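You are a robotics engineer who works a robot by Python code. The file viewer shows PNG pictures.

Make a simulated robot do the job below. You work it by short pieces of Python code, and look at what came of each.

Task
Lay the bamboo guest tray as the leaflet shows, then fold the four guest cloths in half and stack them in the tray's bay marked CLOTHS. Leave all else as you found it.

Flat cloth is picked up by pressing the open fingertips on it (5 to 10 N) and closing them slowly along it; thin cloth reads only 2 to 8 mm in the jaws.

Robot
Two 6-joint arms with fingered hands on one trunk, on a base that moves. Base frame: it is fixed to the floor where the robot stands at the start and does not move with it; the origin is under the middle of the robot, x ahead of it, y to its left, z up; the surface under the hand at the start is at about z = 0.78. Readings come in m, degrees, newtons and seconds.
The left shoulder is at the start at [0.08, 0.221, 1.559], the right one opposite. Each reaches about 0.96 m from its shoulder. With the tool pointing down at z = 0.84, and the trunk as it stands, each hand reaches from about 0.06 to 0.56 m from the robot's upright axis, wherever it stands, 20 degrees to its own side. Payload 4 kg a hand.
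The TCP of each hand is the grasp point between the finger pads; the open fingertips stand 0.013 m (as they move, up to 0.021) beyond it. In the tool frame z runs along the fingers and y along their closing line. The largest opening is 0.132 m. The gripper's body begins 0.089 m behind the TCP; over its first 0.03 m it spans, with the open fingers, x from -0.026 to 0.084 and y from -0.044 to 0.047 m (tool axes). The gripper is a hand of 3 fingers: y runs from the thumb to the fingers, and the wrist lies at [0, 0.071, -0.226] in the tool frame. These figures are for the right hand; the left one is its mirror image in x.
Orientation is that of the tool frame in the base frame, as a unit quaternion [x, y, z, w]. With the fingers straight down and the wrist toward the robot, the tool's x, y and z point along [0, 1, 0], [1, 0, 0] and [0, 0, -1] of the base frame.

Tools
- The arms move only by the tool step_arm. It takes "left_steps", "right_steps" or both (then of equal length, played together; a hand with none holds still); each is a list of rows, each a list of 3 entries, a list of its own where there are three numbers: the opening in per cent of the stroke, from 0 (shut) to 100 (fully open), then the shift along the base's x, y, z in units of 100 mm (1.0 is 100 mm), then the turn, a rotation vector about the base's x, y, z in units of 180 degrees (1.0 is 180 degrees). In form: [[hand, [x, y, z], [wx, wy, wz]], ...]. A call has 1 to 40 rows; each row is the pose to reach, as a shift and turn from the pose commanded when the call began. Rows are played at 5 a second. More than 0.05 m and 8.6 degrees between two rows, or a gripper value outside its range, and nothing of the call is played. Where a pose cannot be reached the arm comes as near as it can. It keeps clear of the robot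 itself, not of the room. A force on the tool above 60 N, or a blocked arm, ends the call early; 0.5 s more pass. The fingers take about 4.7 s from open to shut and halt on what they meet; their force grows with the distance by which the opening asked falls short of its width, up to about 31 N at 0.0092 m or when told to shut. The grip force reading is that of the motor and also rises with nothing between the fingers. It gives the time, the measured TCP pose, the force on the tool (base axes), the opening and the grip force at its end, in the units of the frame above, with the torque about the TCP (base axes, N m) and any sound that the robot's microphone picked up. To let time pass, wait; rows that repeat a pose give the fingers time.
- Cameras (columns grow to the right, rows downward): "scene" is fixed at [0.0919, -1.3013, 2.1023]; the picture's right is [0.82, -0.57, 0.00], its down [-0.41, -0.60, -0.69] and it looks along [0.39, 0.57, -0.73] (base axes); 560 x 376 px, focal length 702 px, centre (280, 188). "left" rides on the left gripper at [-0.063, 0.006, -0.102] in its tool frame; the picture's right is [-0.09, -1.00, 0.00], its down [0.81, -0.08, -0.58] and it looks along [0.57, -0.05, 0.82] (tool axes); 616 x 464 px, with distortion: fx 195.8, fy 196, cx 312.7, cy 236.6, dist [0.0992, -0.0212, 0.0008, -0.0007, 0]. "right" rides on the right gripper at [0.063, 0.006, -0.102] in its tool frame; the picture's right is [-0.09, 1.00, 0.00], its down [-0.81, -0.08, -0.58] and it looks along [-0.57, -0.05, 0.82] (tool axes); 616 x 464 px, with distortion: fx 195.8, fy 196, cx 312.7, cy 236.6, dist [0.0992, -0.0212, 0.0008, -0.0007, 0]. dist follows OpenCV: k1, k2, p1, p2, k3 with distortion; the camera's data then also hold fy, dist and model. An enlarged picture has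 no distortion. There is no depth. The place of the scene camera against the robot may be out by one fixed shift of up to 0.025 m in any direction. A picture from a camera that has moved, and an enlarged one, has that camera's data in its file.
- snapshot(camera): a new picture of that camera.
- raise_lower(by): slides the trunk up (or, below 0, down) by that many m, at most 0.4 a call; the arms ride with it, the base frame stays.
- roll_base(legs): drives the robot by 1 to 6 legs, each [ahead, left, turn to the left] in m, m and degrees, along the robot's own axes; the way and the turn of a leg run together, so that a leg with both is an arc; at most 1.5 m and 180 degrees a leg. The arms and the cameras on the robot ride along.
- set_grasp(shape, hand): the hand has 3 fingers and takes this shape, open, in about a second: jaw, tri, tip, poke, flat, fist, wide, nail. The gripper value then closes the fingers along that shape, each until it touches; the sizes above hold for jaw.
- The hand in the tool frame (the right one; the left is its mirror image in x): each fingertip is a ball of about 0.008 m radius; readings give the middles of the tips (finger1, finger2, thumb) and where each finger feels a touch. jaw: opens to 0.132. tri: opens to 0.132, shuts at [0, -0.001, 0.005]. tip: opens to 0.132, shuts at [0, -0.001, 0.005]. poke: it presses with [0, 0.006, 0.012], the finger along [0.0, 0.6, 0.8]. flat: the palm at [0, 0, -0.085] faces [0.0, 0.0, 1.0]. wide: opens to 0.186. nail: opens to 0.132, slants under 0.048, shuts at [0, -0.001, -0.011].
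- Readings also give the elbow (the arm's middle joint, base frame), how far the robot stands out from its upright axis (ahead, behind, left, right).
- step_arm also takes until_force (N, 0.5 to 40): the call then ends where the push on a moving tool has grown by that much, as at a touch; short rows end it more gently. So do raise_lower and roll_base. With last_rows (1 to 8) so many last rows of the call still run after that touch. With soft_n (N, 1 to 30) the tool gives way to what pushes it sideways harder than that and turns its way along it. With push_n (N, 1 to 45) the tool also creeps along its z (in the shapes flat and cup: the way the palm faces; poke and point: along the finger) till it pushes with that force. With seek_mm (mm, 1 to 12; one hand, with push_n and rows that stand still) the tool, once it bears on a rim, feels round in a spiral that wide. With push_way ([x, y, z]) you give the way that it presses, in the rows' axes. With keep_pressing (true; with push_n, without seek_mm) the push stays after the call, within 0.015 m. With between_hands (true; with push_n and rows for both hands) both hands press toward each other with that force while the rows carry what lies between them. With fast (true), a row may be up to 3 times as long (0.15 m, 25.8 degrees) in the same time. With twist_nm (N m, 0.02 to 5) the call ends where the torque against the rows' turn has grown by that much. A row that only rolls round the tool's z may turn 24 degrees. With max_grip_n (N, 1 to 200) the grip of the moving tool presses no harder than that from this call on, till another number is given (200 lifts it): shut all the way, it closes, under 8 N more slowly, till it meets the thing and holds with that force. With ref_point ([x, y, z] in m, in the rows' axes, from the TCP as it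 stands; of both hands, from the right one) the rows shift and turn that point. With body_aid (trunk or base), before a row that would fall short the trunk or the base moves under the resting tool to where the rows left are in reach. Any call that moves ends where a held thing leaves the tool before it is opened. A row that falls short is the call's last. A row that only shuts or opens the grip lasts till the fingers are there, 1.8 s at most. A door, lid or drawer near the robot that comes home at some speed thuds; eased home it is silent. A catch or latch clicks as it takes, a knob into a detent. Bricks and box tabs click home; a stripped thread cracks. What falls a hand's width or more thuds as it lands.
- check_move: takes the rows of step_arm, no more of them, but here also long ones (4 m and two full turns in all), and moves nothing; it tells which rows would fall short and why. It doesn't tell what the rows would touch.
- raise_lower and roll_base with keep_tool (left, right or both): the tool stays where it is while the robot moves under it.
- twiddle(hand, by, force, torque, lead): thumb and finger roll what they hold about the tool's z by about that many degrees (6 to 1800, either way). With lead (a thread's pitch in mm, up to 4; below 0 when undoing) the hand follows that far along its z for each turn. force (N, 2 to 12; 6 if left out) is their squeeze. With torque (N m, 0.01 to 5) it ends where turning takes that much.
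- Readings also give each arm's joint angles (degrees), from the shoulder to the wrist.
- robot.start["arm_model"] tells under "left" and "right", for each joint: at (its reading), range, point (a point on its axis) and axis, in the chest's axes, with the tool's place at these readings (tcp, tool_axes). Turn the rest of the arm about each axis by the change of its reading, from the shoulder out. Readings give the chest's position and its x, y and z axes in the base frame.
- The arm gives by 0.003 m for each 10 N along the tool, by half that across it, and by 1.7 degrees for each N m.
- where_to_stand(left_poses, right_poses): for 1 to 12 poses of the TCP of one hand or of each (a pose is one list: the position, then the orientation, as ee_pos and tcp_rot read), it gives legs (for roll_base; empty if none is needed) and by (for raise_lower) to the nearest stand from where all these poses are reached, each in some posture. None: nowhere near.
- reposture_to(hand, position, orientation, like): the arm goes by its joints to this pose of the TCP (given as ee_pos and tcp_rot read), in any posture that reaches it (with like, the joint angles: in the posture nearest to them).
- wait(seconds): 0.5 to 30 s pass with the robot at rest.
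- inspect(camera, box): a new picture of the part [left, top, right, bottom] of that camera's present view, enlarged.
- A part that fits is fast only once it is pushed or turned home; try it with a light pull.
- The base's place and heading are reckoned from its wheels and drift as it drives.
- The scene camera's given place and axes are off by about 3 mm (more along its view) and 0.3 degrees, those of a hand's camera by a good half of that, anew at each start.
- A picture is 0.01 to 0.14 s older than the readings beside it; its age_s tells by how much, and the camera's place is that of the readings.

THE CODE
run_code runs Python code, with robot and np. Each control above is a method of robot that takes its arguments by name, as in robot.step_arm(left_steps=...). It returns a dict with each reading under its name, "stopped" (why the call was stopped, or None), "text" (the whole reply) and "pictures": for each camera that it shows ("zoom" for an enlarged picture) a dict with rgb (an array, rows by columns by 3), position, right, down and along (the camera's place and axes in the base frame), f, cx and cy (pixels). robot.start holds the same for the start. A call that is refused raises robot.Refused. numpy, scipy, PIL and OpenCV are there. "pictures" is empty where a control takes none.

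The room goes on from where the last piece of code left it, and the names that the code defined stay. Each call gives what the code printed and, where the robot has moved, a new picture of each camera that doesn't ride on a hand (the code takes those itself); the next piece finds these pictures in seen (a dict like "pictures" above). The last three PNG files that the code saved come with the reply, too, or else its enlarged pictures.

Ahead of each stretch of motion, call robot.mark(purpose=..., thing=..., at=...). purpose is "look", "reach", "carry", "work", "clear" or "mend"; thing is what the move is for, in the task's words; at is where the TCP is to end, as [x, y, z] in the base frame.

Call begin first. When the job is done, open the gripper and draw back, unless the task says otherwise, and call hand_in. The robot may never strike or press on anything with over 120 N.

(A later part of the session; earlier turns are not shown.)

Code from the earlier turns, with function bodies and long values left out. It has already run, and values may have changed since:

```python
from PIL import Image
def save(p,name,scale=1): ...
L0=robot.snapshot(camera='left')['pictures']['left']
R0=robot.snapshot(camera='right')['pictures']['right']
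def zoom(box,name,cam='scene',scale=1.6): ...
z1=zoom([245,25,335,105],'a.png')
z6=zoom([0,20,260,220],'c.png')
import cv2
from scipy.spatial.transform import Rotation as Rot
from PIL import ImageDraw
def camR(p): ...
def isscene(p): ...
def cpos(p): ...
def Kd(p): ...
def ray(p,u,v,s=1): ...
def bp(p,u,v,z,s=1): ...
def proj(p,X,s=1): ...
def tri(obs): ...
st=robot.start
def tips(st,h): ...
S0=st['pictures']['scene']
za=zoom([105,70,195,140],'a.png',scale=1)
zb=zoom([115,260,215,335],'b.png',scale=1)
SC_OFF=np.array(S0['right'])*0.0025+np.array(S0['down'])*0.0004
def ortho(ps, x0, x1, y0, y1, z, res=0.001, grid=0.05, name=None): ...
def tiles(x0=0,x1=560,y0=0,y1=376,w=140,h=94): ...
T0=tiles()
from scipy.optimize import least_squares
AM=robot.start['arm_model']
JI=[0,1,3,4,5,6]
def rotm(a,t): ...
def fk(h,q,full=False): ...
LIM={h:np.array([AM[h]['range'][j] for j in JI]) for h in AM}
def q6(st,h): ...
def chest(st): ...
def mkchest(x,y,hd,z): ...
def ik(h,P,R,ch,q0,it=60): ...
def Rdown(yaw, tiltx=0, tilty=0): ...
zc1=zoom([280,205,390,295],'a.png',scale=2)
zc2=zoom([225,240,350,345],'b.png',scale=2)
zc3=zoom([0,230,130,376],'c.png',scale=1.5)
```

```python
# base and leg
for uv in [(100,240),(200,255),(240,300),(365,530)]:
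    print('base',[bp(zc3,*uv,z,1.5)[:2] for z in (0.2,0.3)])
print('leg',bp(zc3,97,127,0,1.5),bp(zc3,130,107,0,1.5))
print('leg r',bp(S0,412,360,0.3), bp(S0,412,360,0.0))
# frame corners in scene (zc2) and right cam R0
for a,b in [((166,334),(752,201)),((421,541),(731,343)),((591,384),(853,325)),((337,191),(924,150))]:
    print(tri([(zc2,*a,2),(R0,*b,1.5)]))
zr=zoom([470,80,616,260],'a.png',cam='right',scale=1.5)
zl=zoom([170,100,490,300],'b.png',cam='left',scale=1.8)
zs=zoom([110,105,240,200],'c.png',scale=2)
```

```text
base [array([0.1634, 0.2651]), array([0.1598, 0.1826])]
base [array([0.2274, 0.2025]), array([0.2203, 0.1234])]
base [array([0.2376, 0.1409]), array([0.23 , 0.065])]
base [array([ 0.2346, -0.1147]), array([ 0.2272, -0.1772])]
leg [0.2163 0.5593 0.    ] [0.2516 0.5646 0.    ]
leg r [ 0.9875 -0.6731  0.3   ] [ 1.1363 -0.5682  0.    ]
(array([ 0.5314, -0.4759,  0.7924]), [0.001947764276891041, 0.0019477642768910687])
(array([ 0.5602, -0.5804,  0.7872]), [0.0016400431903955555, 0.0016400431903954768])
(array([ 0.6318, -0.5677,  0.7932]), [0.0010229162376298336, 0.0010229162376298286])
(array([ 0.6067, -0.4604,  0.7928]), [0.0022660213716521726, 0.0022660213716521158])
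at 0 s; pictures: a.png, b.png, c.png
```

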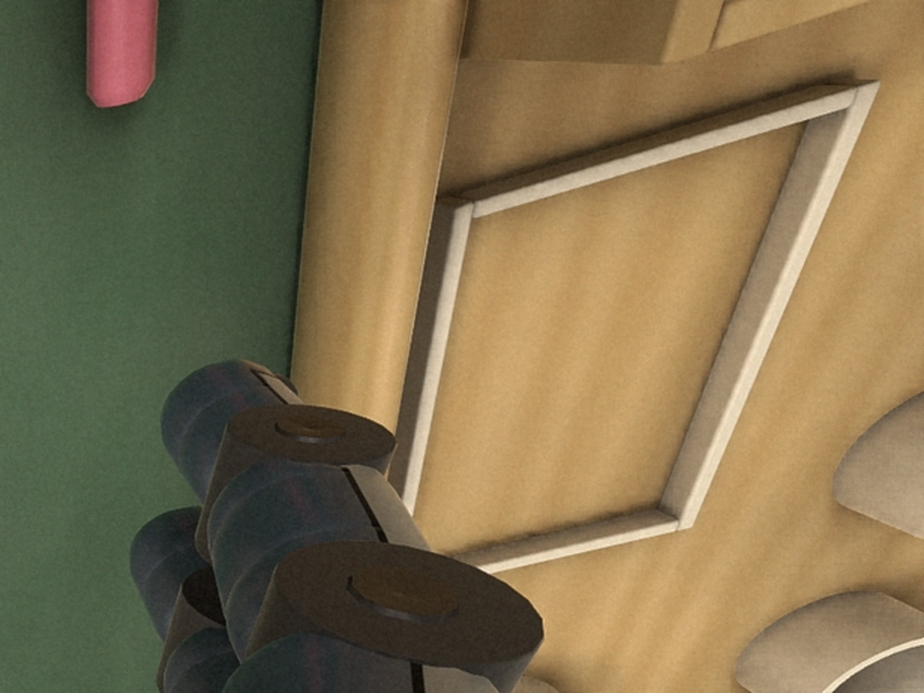

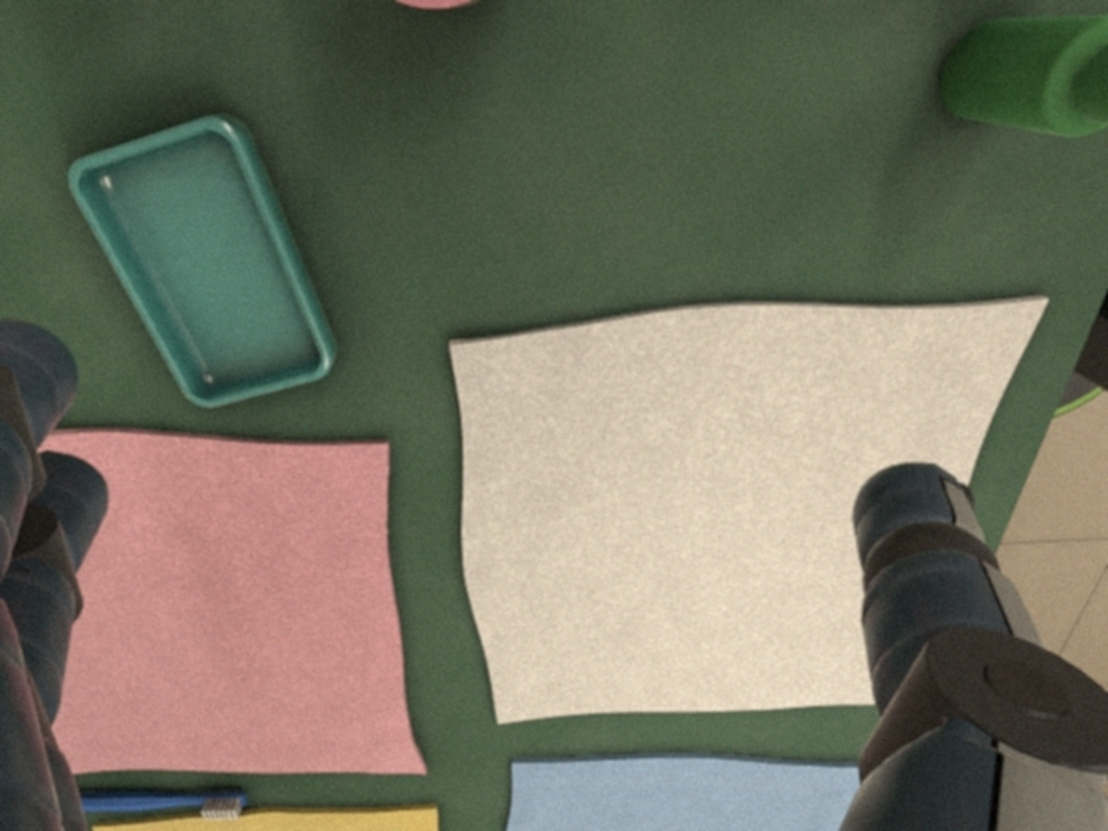

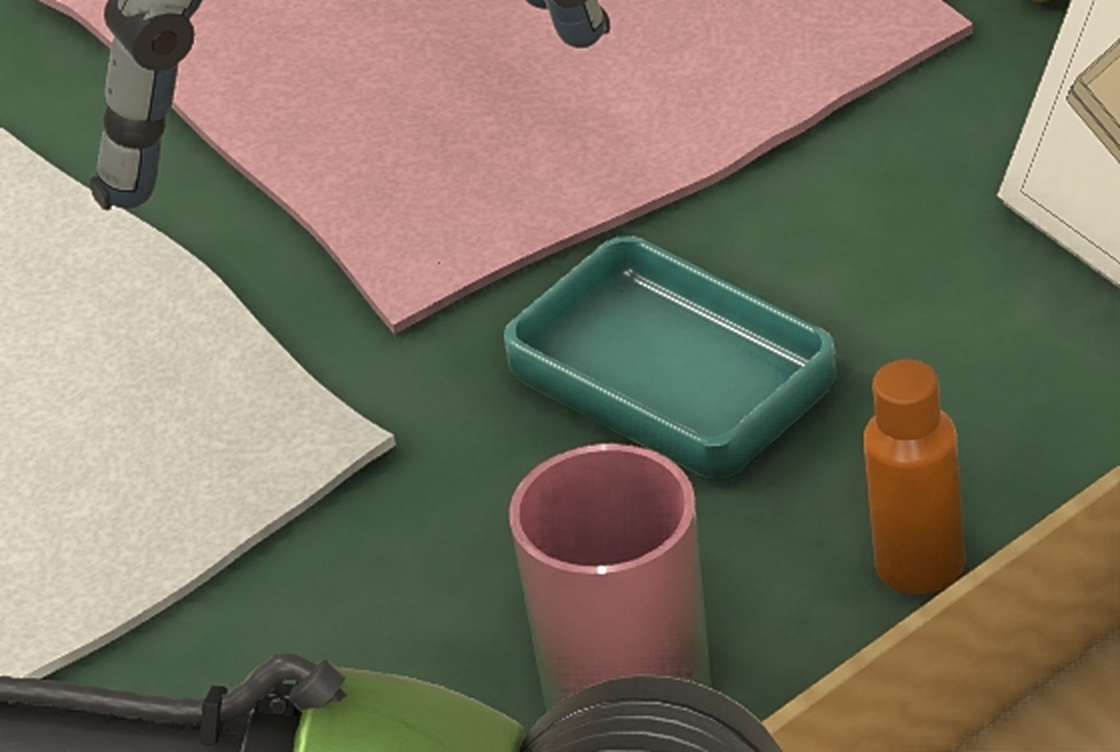

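```python
for a,b in [((166,334),(456,207)),((591,384),(692,527)),((337,191),(879,82))]:
    print(tri([(zc2,*a,2),(zr,*b,1.5)]))
for a,b in [((395,327),(389,444)),((395,437),(450,342))]:
    print(tri([(zs,*a,2),(zl,*b,1.8)]))
print(tri([(z6,302,295,1.6),(zl,498,723,1.8)]),tri([(z6,318,247,1.6),(zl,426,773,1.8)]),tri([(z6,271,279,1.6),(zl,512,763,1.8)]))
print('brush end',tri([(zb,890,367,2),(zr,122,95,1.5)]))
# right finger tips in the right cam vs model
im=Image.fromarray(zr['rgb']).resize((924,693));d=ImageDraw.Draw(im)
for X in tips(st,'right')[:2]:
    u,v=proj(zr,X,1.5)[0];r=0.008*zr['f']*1.5/np.dot(X-cpos(zr),zr['along']);d.ellipse([u-r,v-r,u+r,v+r],outline='red')
im.save('a.png')
im=Image.fromarray(zl['rgb']).resize((1108,831));d=ImageDraw.Draw(im)
for X in tips(st,'left'):
    u,v=proj(zl,X,1.8)[0];r=0.008*zl['f']*1.8/np.dot(X-cpos(zl),zl['along']);d.ellipse([u-r,v-r,u+r,v+r],outline='red')
im.save('b.png')
print(zr['rgb'].shape,zl['rgb'].shape)
```

```text
(array([ 0.5317, -0.4764,  0.7942]), [0.0010304435726935252, 0.0010304435726933992])
(array([ 0.6317, -0.568 ,  0.7943]), [0.0006234847490404936, 0.0006234847490407442])
(array([ 0.6074, -0.46  ,  0.7946]), [0.0005296988515151417, 0.0005296988515150648])
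(array([0.6102, 0.054 , 0.7786]), [0.0021843234218429856, 0.0021843234218431404])
(array([ 0.5827, -0.0014,  0.785 ]), [0.002600910758198712, 0.0026009107581984924])
(array([0.54  , 0.2614, 0.7678]), [0.00020463087712807633, 0.0002046308771280351]) (array([0.5865, 0.329 , 0.7599]), [0.0005980165264729559, 0.0005980165264729849]) (array([0.5261, 0.3035, 0.7661]), [0.0009466500747806465, 0.0009466500747808664])
brush end (array([ 0.4567, -0.4489,  0.7847]), [0.0004106457164823241, 0.0004106457164823824])
(462, 616, 3) (462, 616, 3)
at 0 s; pictures: a.png, b.png
```

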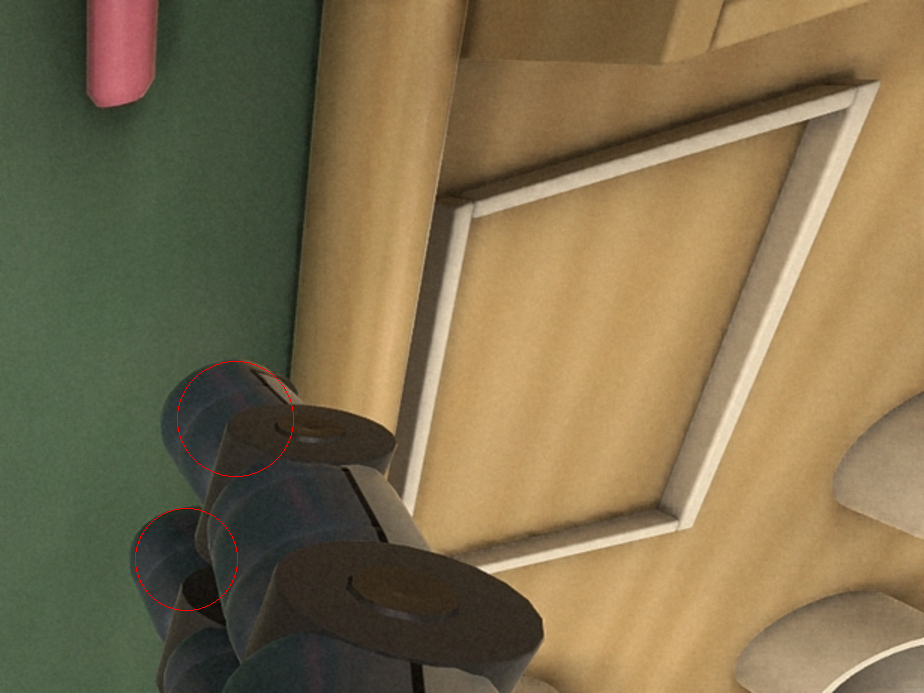

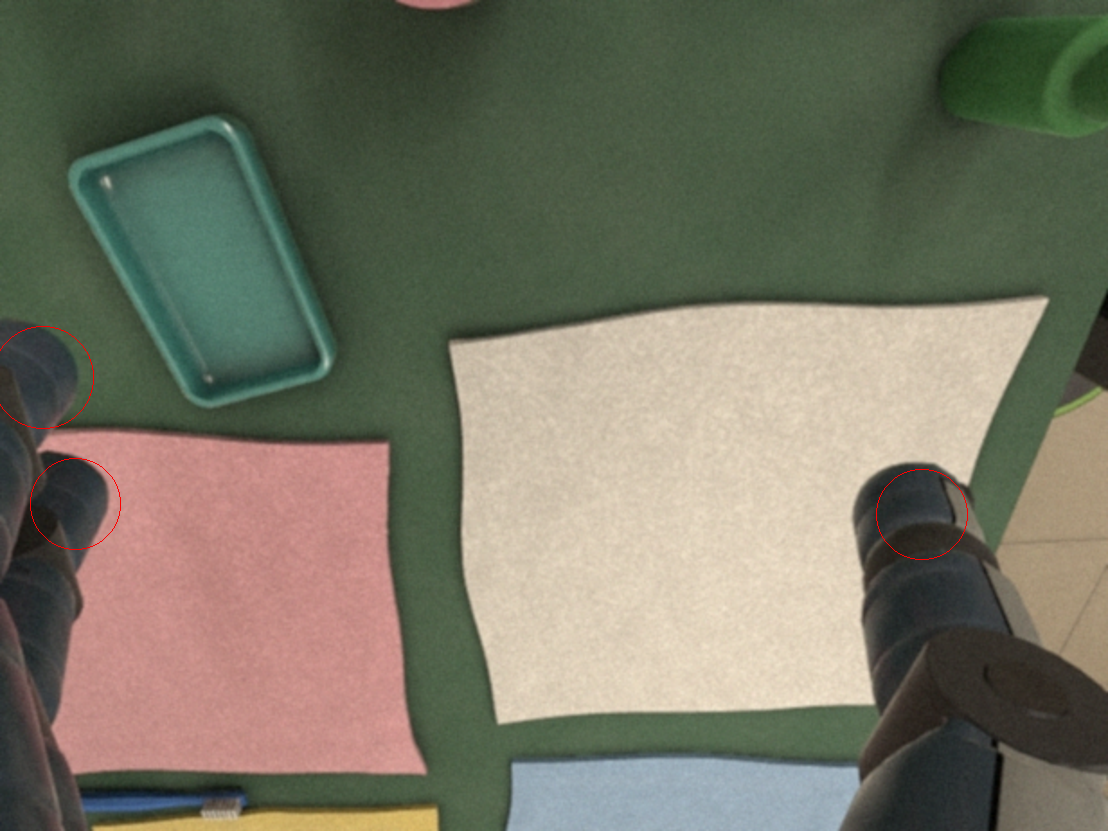

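```python
from scipy.ndimage import map_coordinates, gaussian_filter
from scipy.optimize import minimize
def circ(c,r,z,n=72,a0=0,a1=2*np.pi):
    a=np.linspace(a0,a1,n); return np.c_[c[0]+r*np.cos(a),c[1]+r*np.sin(a),np.full(n,z)]
def ext(p,c,r,z,s):
    uv=proj(p,circ(c,r,z,360),s); return np.array([uv[:,0].min(),uv[:,0].max(),uv[:,1].min(),uv[:,1].max()])
def fitcyl(p,s,l,r,t,b,bb,z0):
    c0=bp(p,(l+r)/2,(t+b)/2,z0+0.03,s)
    def f(x): return np.r_[ext(p,x[:2],x[2],x[3],s)-[l,r,t,b],ext(p,x[:2],x[2],z0,s)[3]-bb]
    o=least_squares(f,[c0[0],c0[1],0.02,z0+0.03],x_scale=0.01); return o.x,np.abs(o.fun).max()
ZF=0.786
H={}
H['cupL']=fitcyl(zc1,2,216,447,110,284,323,ZF)
H['tubeL']=fitcyl(zc1,2,491,575,215,277,367,ZF)
H['tubeR']=fitcyl(zc1,2,637,722,315,380,467,ZF)
H['cupR']=fitcyl(zc1,2,715,961,452,645,683,ZF)
H['b1']=fitcyl(zc1,2,73,222,366,482,529,ZF)
H['b2']=fitcyl(zc1,2,266,418,506,628,674,ZF)
H['b1_']=fitcyl(zc2,2,482,611,63,163,204,ZF)
H['b2_']=fitcyl(zc2,2,648,779,183,288,328,ZF)
H['b3']=fitcyl(zc2,2,820,955,309,418,457,ZF)
H['jar']=fitcyl(zc2,2,604,823,513,699,727,ZF)
for k,v in H.items():print(k,v)
zcup=zoom([350,170,420,230],'a.png',scale=2)
zpur=zoom([150,35,260,115],'b.png',scale=2)
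zleaf=zoom([300,80,400,215],'c.png',scale=2)
```

```text
cupL (array([ 0.7695, -0.4392,  0.0332,  0.8033]), np.float64(0.9162495289756123))
tubeL (array([ 0.7936, -0.5014,  0.0116,  0.8261]), np.float64(0.8651158817597207))
tubeR (array([ 0.8054, -0.553 ,  0.0117,  0.8251]), np.float64(0.4548548578750342))
cupR (array([ 0.81  , -0.6196,  0.0333,  0.8029]), np.float64(1.4839780515427492))
b1 (array([ 0.6765, -0.4797,  0.0206,  0.8072]), np.float64(0.6490032481138996))
b2 (array([ 0.6921, -0.5501,  0.0207,  0.8071]), np.float64(0.2971075490962676))
b1_ (array([ 0.6762, -0.4799,  0.0208,  0.8075]), np.float64(0.6959292069326466))
b2_ (array([ 0.692 , -0.5503,  0.0208,  0.8074]), np.float64(0.3007258406807978))
b3 (array([ 0.7078, -0.6206,  0.0208,  0.8068]), np.float64(0.7435239892406571))
jar (array([ 0.6136, -0.6578,  0.0328,  0.8014]), np.float64(0.6601713621223553))
at 0 s; pictures: a.png, b.png, c.png
```

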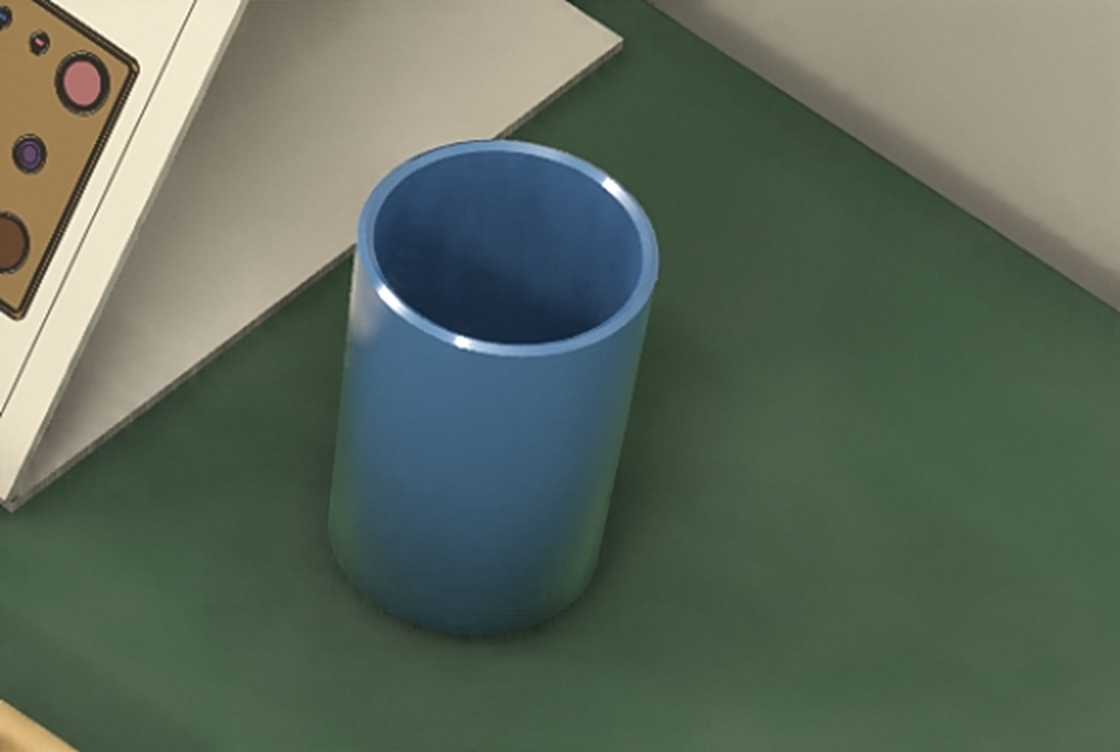

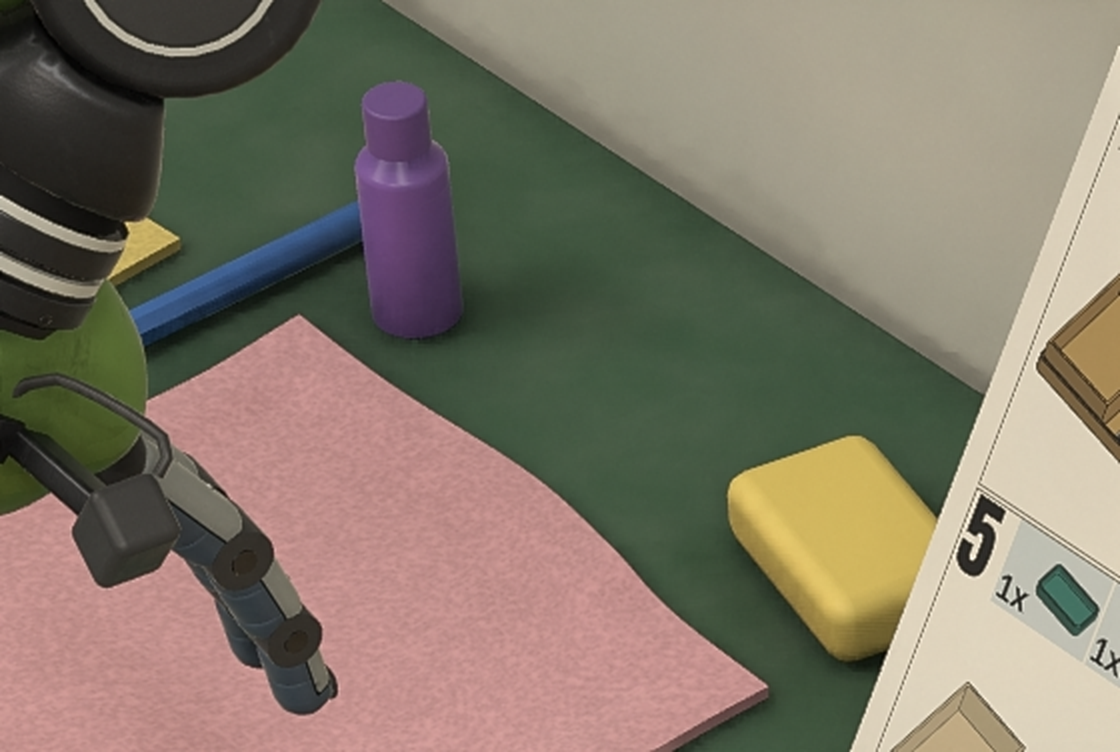

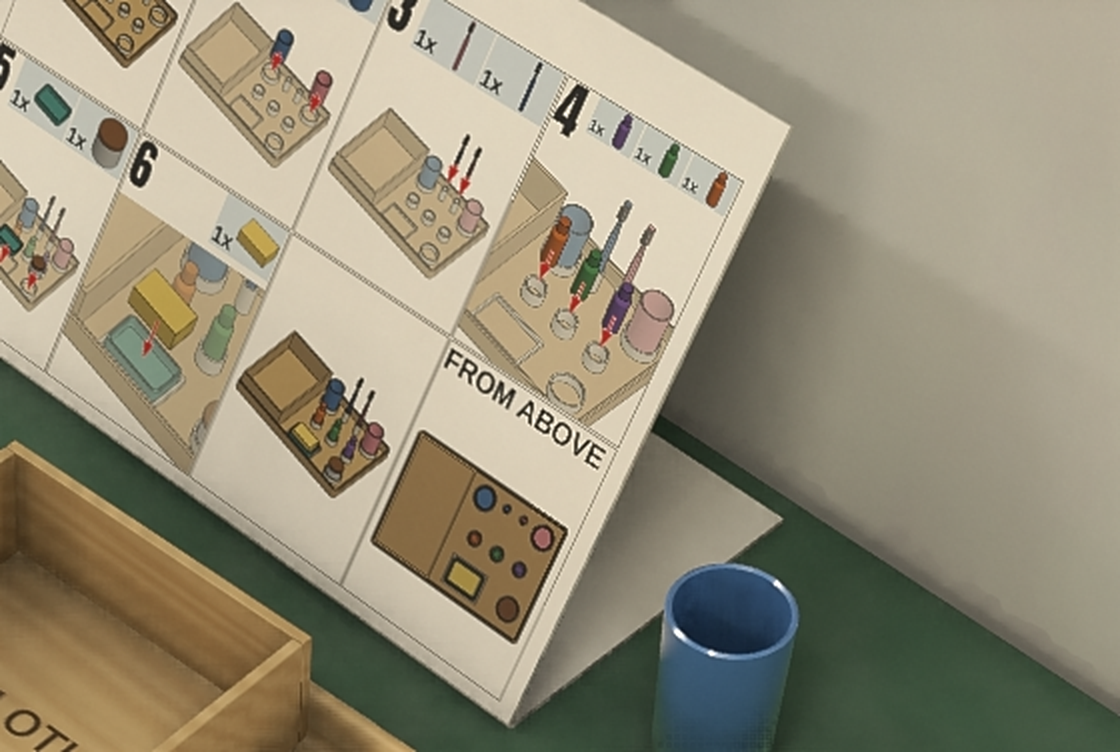

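```python
ZT=0.780
print('bluecup',fitcyl(zcup,2,357,658,140,357,637,ZT))
def fitbottle(p,s,cap,body_lr,bb):
    c0=bp(p,(cap[0]+cap[1])/2,(cap[2]+cap[3])/2,0.865,s)
    def f(x):
        e=ext(p,x[:2],x[4],ZT+0.001,s)
        return np.r_[ext(p,x[:2],x[2],x[3],s)-cap,e[3]-bb,e[0]-body_lr[0],e[1]-body_lr[1]]
    o=least_squares(f,[c0[0],c0[1],0.01,0.865,0.015],x_scale=0.01); return o.x,np.abs(o.fun).max()
print('purple',fitbottle(zpur,2,[362,428,81,121],[371,463],338))
print('orange',fitbottle(zs,2,[872,939,359,405],[875,965],594))
def fitrim(p,s,l,r,t,b,z):
    c0=bp(p,(l+r)/2,(t+b)/2,z,s)
    o=least_squares(lambda x:ext(p,x[:2],x[2],z,s)-[l,r,t,b],[c0[0],c0[1],0.02],x_scale=0.01); return o.x,np.abs(o.fun).max()
print('pinkcup',fitrim(zs,2,510,696,443,574,0.86))
A=bp(zleaf,511,723,ZT,2);B=bp(zs,1000,199,ZT,2);print('leaf',A,B,np.linalg.norm(A-B),'foot',bp(zleaf,783,521,ZT,2))
e=(B-A)/np.linalg.norm(B-A);w=ray(zleaf,791,126,2);c=cpos(zleaf);t=np.dot(A-c,e)/np.dot(w,e);print('top r',c+t*w)
w=ray(z1,286,36,1.6);t=np.dot(B-c,e)/np.dot(w,e);print('top l',c+t*w)
print('dish',[bp(zs,*uv,0.795,2) for uv in[(497,335),(625,230),(842,337),(715,455)]])
print('soap',[bp(zpur,*uv,0.803,2) for uv in[(728,478),(860,432),(843,610)]])
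print('brush',[bp(zpur,*uv,0.786,2) for uv in[(140,328),(358,222)]])
print('frame',[bp(zc2,*uv,0.7944,2) for uv in[(166,334),(337,191),(591,384),(421,536)]])
zb1=zoom([225,150,320,225],'a.png',scale=2)
zb2=zoom([175,215,270,295],'b.png',scale=2)
zl2=zoom([380,0,616,180],'c.png',cam='left',scale=1.8)
```

```text
bluecup (array([ 0.9576, -0.4798,  0.029 ,  0.8619]), np.float64(0.3566046938511249))
purple (array([0.8631, 0.3061, 0.0106, 0.8633, 0.0151]), np.float64(1.2871113683538624))
orange (array([ 0.6985, -0.1482,  0.0107,  0.8637,  0.015 ]), np.float64(0.7098989173000518))
pinkcup (array([ 0.5921, -0.14  ,  0.0292]), np.float64(0.012376956347452506))
leaf [ 0.8875 -0.4219  0.78  ] [ 0.8159 -0.0087  0.78  ] 0.4193519994137009 foot [ 1.073  -0.3939  0.78  ]
top r [ 1.0367 -0.3961  1.0404]
top l [0.9656 0.0172 1.0404]
dish [array([0.629 , 0.0151, 0.795 ]), array([0.6912, 0.0371, 0.795 ]), array([ 0.7259, -0.0528,  0.795 ]), array([ 0.6613, -0.0784,  0.795 ])]
soap [array([0.8877, 0.1481, 0.803 ]), array([0.9343, 0.1443, 0.803 ]), array([0.883 , 0.0725, 0.803 ])]
brush [array([0.7806, 0.343 , 0.786 ]), array([0.8675, 0.3533, 0.786 ])]
frame [array([ 0.5326, -0.4758,  0.7944]), array([ 0.6079, -0.4593,  0.7944]), array([ 0.6323, -0.5676,  0.7944]), array([ 0.5571, -0.5839,  0.7944])]
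at 0 s; pictures: a.png, b.png, c.png
```

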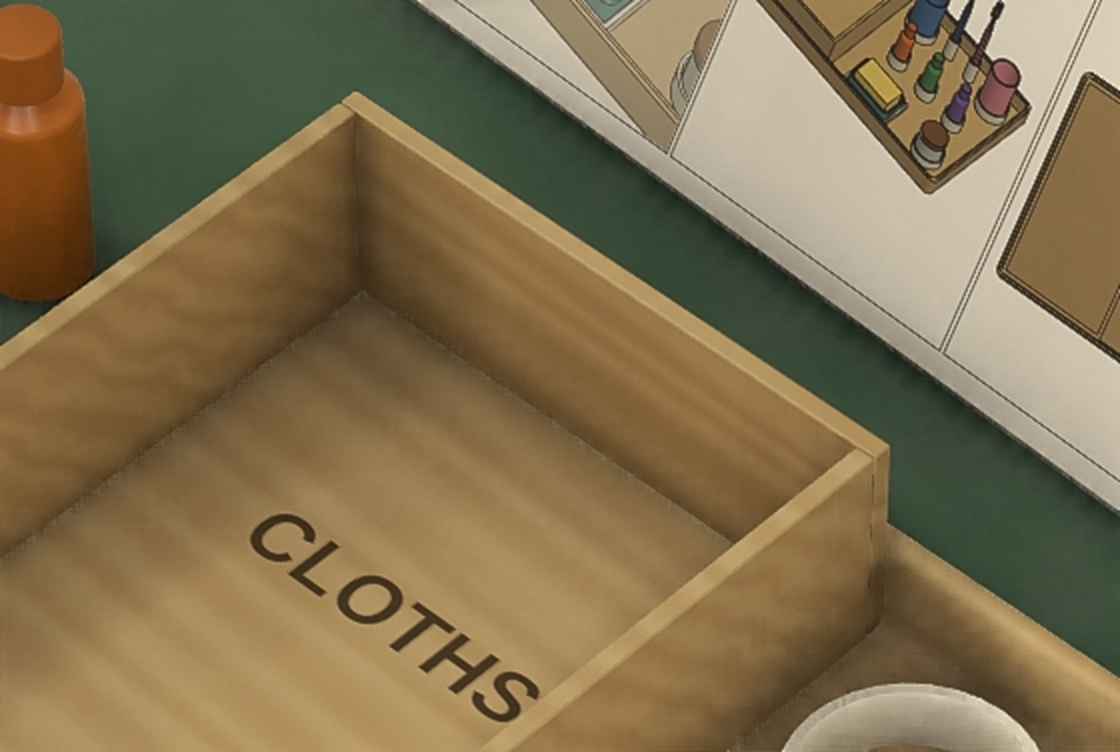

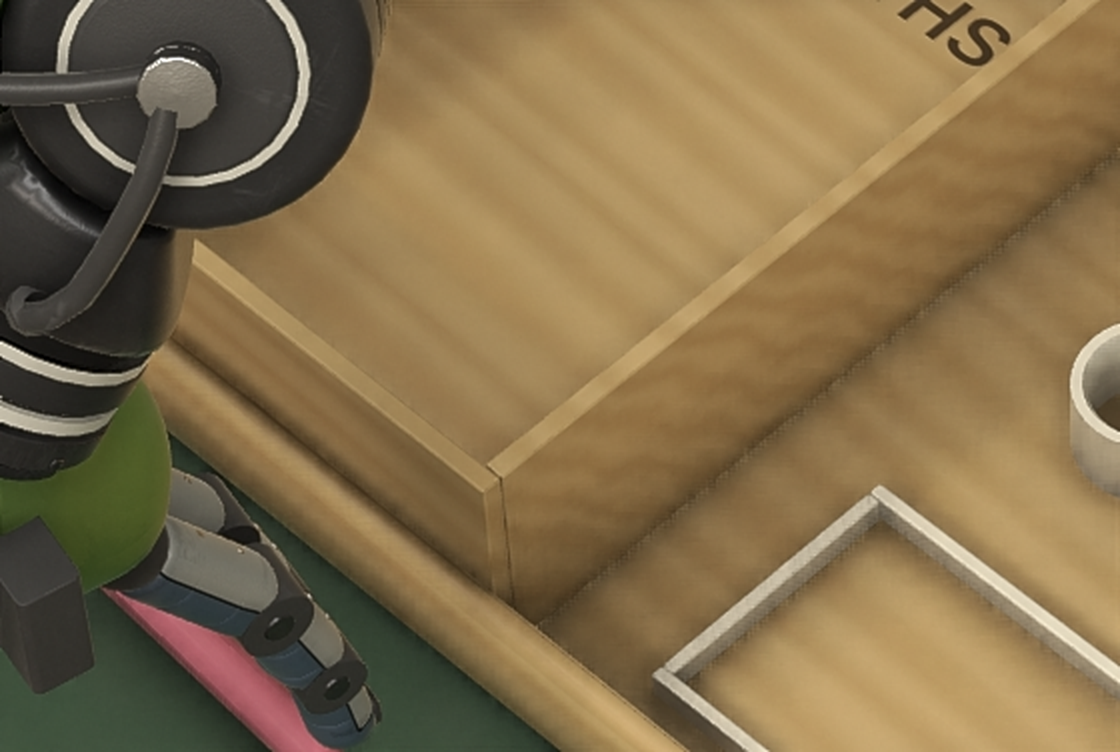

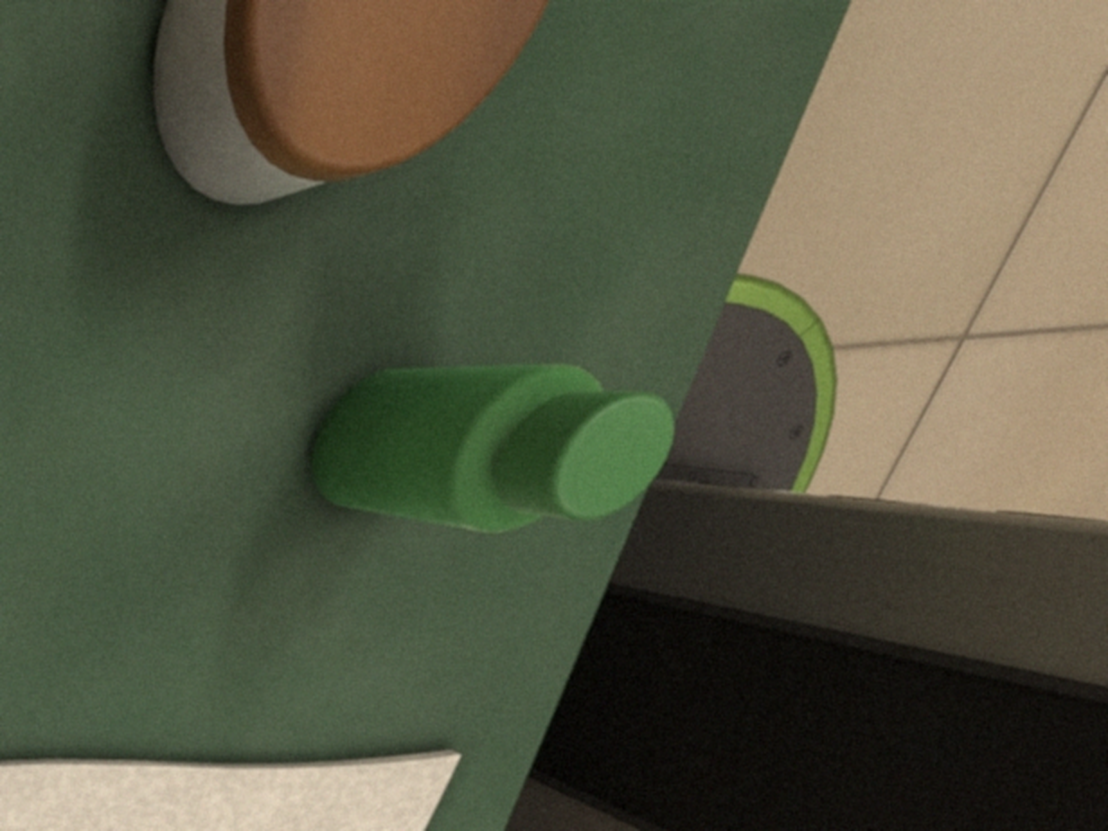

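```python
F=bp(zb1,363,291,ZF,2);w=ray(zb1,356,110,2);c=cpos(zb1);t=np.dot((F-c)[:2],w[:2])/np.dot(w[:2],w[:2]);top=c+t*w;print('bay far-left inner',F,top)
ZB=top[2]
bayc=[bp(zb1,356,110,ZB,2),bp(zb1,858,448,ZB,2),bp(zb2,488,465,ZB,2)];print(bayc,np.linalg.norm(bayc[0]-bayc[1]),np.linalg.norm(bayc[2]-bayc[1]),np.degrees(np.arctan2(*(bayc[1]-bayc[2])[[1,0]])))
print('green',bp(zl2,614,455,0.863,1.8))
print('table edge',bp(zl2,848,2,ZT,1.8),bp(zl2,510,825,ZT,1.8),bp(R0,539,484,ZT,1.5),bp(R0,432,2,ZT,1.5),bp(S0,481,231,ZT),bp(zpur,385,2,ZT,2),bp(zpur,980,392,ZT,2))
for uv in[(650,480),(1100,520),(610,585),(1100,690),(535,775)]:
    w=ray(zl2,*uv,1.8);c=cpos(zl2);print(uv,[ (c+w*(x-c[0])/w[0]).round(3) for x in(0.1,0.0,-0.1)])
print('base',[bp(zl2,835,390,z,1.8) for z in(0.2,0.25)])
```

```text
bay far-left inner [ 0.76   -0.2101  0.786 ] [ 0.76   -0.2102  0.852 ]
[array([ 0.76  , -0.2102,  0.852 ]), array([ 0.7965, -0.3775,  0.852 ]), array([ 0.5126, -0.4391,  0.852 ])] 0.17123319761856365 0.29052082245303196 12.24342472975188
green [ 0.3976 -0.1192  0.863 ]
table edge [ 0.3338 -0.2041  0.78  ] [ 0.3035 -0.023   0.78  ] [ 0.4237 -0.7794  0.78  ] [ 0.3574 -0.3797  0.78  ] [ 1.1269 -0.6716  0.78  ] [0.9412 0.4674 0.78  ] [0.9924 0.1655 0.78  ]
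(650, 480) [array([ 0.1  , -0.121,  0.513]), array([ 0.   , -0.122,  0.392]), array([-0.1  , -0.124,  0.27 ])]
(1100, 520) [array([ 0.1  , -0.121,  0.706]), array([ 0.   , -0.123,  0.626]), array([-0.1  , -0.124,  0.545])]
(610, 585) [array([ 0.1  , -0.075,  0.524]), array([ 0.   , -0.067,  0.405]), array([-0.1  , -0.059,  0.286])]
(1100, 690) [array([ 0.1  , -0.074,  0.743]), array([ 0.   , -0.066,  0.67 ]), array([-0.1  , -0.058,  0.597])]
(535, 775) [array([0.1  , 0.017, 0.545]), array([0.   , 0.044, 0.43 ]), array([-0.1  ,  0.072,  0.316])]
base [array([-0.2573, -0.1905,  0.2   ]), array([-0.2106, -0.1861,  0.25  ])]
at 0 s; pictures: none, as the robot has not moved
```

```python
TH=np.radians(9.7);U=np.array([np.cos(TH),np.sin(TH)]);V=np.array([-np.sin(TH),np.cos(TH)])
def uv2xy(u,v): return u*U+v*V
def xy2uv(p): return np.array([np.dot(p[:2],U),np.dot(p[:2],V)])
def Rhor(h,head,pitch=0):
    z=np.array([np.cos(np.radians(head)),np.sin(np.radians(head)),0]);x=np.array([0,0,1. if h=='right' else -1.])
    R=np.array([x,np.cross(z,x),z]).T
    return rotm(np.cross([0,0,1],z),np.radians(pitch))@R
# analytic IK (spherical wrist)
def geom(h):
    p,r,pts,axs=fk(h,np.zeros(6),True);return p,r,pts,axs
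for h in AM:
    p,r,pts,axs=geom(h);print(h,p,'\n',r,'\n',pts,'\n',axs, r.T@(pts[4]-p), r.T@axs[5])
```

```text
left [ 0.1692  0.2217 -0.935 ] 
 [[-0.      0.7644  0.6448]
 [ 1.      0.0009 -0.0011]
 [-0.0014  0.6448 -0.7644]] 
 [[ 0.0755  0.2232  0.1036]
 [ 0.0758  0.223   0.    ]
 [ 0.1148  0.2225 -0.3749]
 [ 0.0771  0.2223 -0.4844]
 [ 0.0777  0.222  -0.717 ]
 [ 0.0779  0.2219 -0.787 ]] 
 [[-0.0027  0.0014  1.    ]
 [ 0.     -1.      0.0014]
 [ 0.     -1.      0.0014]
 [-0.0026  0.0014  1.0001]
 [ 0.0001 -1.      0.0014]
 [-0.0026  0.0014  1.    ]] [-0.      0.0707 -0.2256] [-0.0001  0.6429 -0.766 ]
right [ 0.1693 -0.22   -0.9344] 
 [[ 0.0001  0.7643  0.6449]
 [ 1.      0.0008 -0.0011]
 [-0.0014  0.6449 -0.7643]] 
 [[ 0.0755 -0.2185  0.1043]
 [ 0.0758 -0.2186  0.0006]
 [ 0.1148 -0.2191 -0.3742]
 [ 0.0771 -0.2193 -0.4838]
 [ 0.0778 -0.2197 -0.7163]
 [ 0.078  -0.2198 -0.7864]] 
 [[ 0.0027 -0.0014 -1.    ]
 [-0.     -1.      0.0014]
 [-0.     -1.      0.0014]
 [ 0.0028 -0.0015 -1.    ]
 [ 0.     -1.      0.0014]
 [ 0.0028 -0.0014 -1.    ]] [-0.      0.0707 -0.2256] [ 0.     -0.6428  0.766 ]
at 0 s; pictures: none, as the robot has not moved
```

```python
SH={'left':np.array([0.0758,0.2230,0.0]),'right':np.array([0.0758,-0.2186,0.0006])}
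L1=np.hypot(0.039,0.3749);A1=np.arctan2(0.039,0.3749);L2=np.hypot(0.0371,0.3421);A2=np.arctan2(-0.0371,0.3421)
WOFF=np.array([0,0.0707,-0.2256])
RT0=np.array([[0,0.7660,0.6428],[1,0,0],[0,0.6428,-0.7660]])
def Rz(t): c,s=np.cos(t),np.sin(t);return np.array([[c,-s,0],[s,c,0],[0,0,1]])
def Rny(t): c,s=np.cos(t),np.sin(t);return np.array([[c,0,-s],[0,1,0],[s,0,c]])
def aik(h,P,R,ch):
    sg=1 if h=='left' else -1
    W=ch[1].T@(np.array(P)+R@WOFF-ch[0])-SH[h];Rc=ch[1].T@R
    a=np.arctan2(W[1],W[0]);r=np.hypot(W[0],W[1]);D=np.linalg.norm(W)
    c=(D*D-L1*L1-L2*L2)/(2*L1*L2)
    if abs(c)>1: return [],D
    e=np.arccos(c);g=np.arctan2(r,-W[2]);t1=g-np.arctan2(L2*np.sin(e),L1+L2*np.cos(e))
    q2=t1-A1;q4=e+A1-A2
    M=(Rz(a)@Rny(q2+q4)).T@Rc@RT0.T  # =Rz(b)Rny(q6)Rz(c)
    out=[]
    for s in(-1,1):
        q6_=s*np.arccos(np.clip(M[2,2],-1,1))
        b=np.arctan2(-M[1,2]*s,-M[0,2]*s);cc=np.arctan2(-M[2,1]*s,M[2,0]*s)
        out.append(np.degrees([sg*a,q2,q4,sg*b,q6_,sg*cc]))
    return out,D
def margin(h,q,D):
    m=np.minimum(q-LIM[h][:,0],LIM[h][:,1]-q).min()
    return min(m,(0.721-D)*1000/2)
for h in AM:
    print(aik(h,st[h+'_ee_pos'],Rot.from_quat(st[h+'_tcp_rot']).as_matrix(),chest(st)),q6(st,h))
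def best(h,P,Rs,ch):
    b=(-999,None,None)
    for k,R in Rs:
        sols,D=aik(h,P,R,ch)
        if not sols: 
            if (0.721-D)*500>b[0]: b=((0.721-D)*500,k,None)
        for q in sols[:1]:
            m=margin(h,q,D)
            if m>b[0]:b=(m,k,q)
    return b
ANY=[(y,Rdown(y)) for y in range(-180,180,15)]
def ys(*a): return [(y,Rdown(y)) for y in a]
tasks=[('bluecup','right',[0.9576,-0.4798,0.845],ANY),('cupR','right',[0.81,-0.62,0.90],ANY),
('pbrush','right',[0.44,-0.335,0.795],ys(10)),('pbrushL','left',[0.44,-0.335,0.795],ys(-170)),
('bbrush','left',[0.77,0.342,0.795],ys(-83)),('bbrushR','right',[0.77,0.342,0.795],ys(97)),
('tubeL','left',[0.7936,-0.5014,0.93],[(a,Rhor('left',a)) for a in range(-30,40,10)]),
('tubeR','right',[0.8054,-0.553,0.93],[(a,Rhor('right',a)) for a in range(-30,40,10)]),
('tubeRL','left',[0.8054,-0.553,0.93],[(a,Rhor('left',a)) for a in range(-30,40,10)]),
('purple','left',[0.863,0.306,0.84],ANY),('b3','left',[0.7078,-0.62,0.88],ANY),
('green','right',[0.393,-0.119,0.84],ANY),('soap','left',[0.91,0.107,0.805],ys(176,-4)),('frameL','left',[0.5825,-0.5217,0.82],ys(12,192)),
('dish','right',[0.677,-0.02,0.80],ys(20,200)),('frame','right',[0.5825,-0.5217,0.82],ys(12,192)),('frame2','right',[0.5825,-0.5217,0.82],ys(102,-78))]
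def report(ub,vb,hd):
    x,y=uv2xy(ub,vb);print('stand',x,y,hd)
    for n,h,P,Rs in tasks:
        row=[]
        for zc in(1.58,1.5,1.42,1.35,1.28):
            m,k,q=best(h,P,Rs,mkchest(x,y,hd,zc));row.append('%5.0f@%4s'%(m,k))
        print('%-9s'%n,' | '.join(row))
report(0.20,-0.33,9.7)
report(0.15,-0.40,9.7)
```

```text
([array([ -25.9539,   46.2124,   30.6919,   17.6965, -112.8751,   27.4725]), array([ -25.9539,   46.2124,   30.6919, -162.3035,  112.8751, -152.5275])], np.float64(0.711608276015987)) [ -26.    44.5   34.3   17.9 -114.7   28.1]
([array([  37.4279,   11.6377,   70.7096,  -25.2281, -113.7677,  -41.1616]), array([ 37.4279,  11.6377,  70.7096, 154.7719, 113.7677, 138.8384])], np.float64(0.6290500110245634)) [  37.5   11.    71.9  -25.4 -114.2  -41.5]
stand 0.2527421890742216 -0.29158426888632116 9.7
bluecup      -2@-180 |    21@-150 |    40@-135 |    39@-135 |    30@-135
cupR         55@ 120 |    44@ 120 |    33@ 120 |    23@ 120 |    18@-165
pbrush       20@  10 |     8@  10 |    -3@  10 |   -13@  10 |   -23@  10
pbrushL      22@-170 |    22@-170 |    22@-170 |    17@-170 |     8@-170
bbrush      -45@ -83 |   -18@ -83 |     6@ -83 |    24@ -83 |    33@ -83
bbrushR    -208@  97 |  -189@  97 |  -173@  97 |  -161@  97 |  -151@  97
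tubeL       -29@ -20 |     4@ -20 |    35@ -30 |    59@ -30 |    55@ -30
tubeR        20@ -20 |    51@ -10 |    44@ -10 |    40@   0 |    29@  10
tubeRL      -41@ -30 |   -10@ -30 |    20@ -30 |    45@ -30 |    55@ -30
purple      -36@-150 |   -12@-150 |     9@-135 |    23@-120 |    30@-105
b3          -31@ 120 |    -9@ 120 |     9@ 105 |    22@ 150 |    30@  90
green        40@ -30 |    39@ -45 |    37@ -45 |    28@ -60 |    20@-135
soap        -35@ 176 |    -9@ 176 |    15@ 176 |    18@ 176 |    15@ 176
frameL      -13@ 192 |    14@ 192 |    32@ 192 |    25@ 192 |    16@ 192
dish        -17@ 200 |    11@ 200 |    37@ 200 |    37@ 200 |    32@ 200
frame        38@ 192 |    33@ 192 |    23@ 192 |    11@ 192 |    -0@ 192
frame2       43@ 102 |    33@ 102 |    23@ 102 |    14@ 102 |     4@ 102
stand 0.21525127218932905 -0.36900798070079105 9.7
bluecup     -19@-165 |     7@-180 |    26@ 165 |    38@ 150 |    33@ 150
cupR         49@ 135 |    42@ 135 |    36@ 135 |    27@-150 |    17@-150
pbrush       21@  10 |     8@  10 |    -4@  10 |   -14@  10 |   -23@  10
pbrushL      35@-170 |    35@-170 |    35@-170 |    23@-170 |    13@-170
bbrush      -73@ -83 |   -48@ -83 |   -26@ -83 |    -9@ -83 |     5@ -83
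bbrushR    -245@  97 |  -228@  97 |  -213@  97 |  -202@  97 |  -192@  97
tubeL       -24@ -20 |     9@ -20 |    41@ -20 |    64@ -20 |    54@   0
tubeR        14@ -10 |    49@   0 |    49@   0 |    43@  10 |    32@  20
tubeRL      -35@ -20 |    -3@ -20 |    28@ -20 |    53@ -20 |    60@ -30
purple      -66@-150 |   -43@-150 |   -23@-150 |    -8@-150 |     4@-135
b3          -17@ 135 |     6@ 120 |    23@ 105 |    33@  90 |    33@  90
green        36@ -75 |    42@ -45 |    38@ -60 |    33@ -60 |    24@ -60
soap        -58@ 176 |   -33@ 176 |   -11@ 176 |     6@ 176 |    21@ 176
frameL        4@ 192 |    33@ 192 |    36@ 192 |    27@ 192 |    18@ 192
dish        -47@ 200 |   -21@ 200 |     2@ 200 |    20@ 200 |    36@ 200
frame         6@  12 |    -8@ 192 |    -8@ 192 |    -8@ 192 |    -8@ 192
frame2       32@ 102 |    22@ 102 |    11@ 102 |     2@ 102 |    -7@ 102
at 0 s; pictures: none, as the robot has not moved
```

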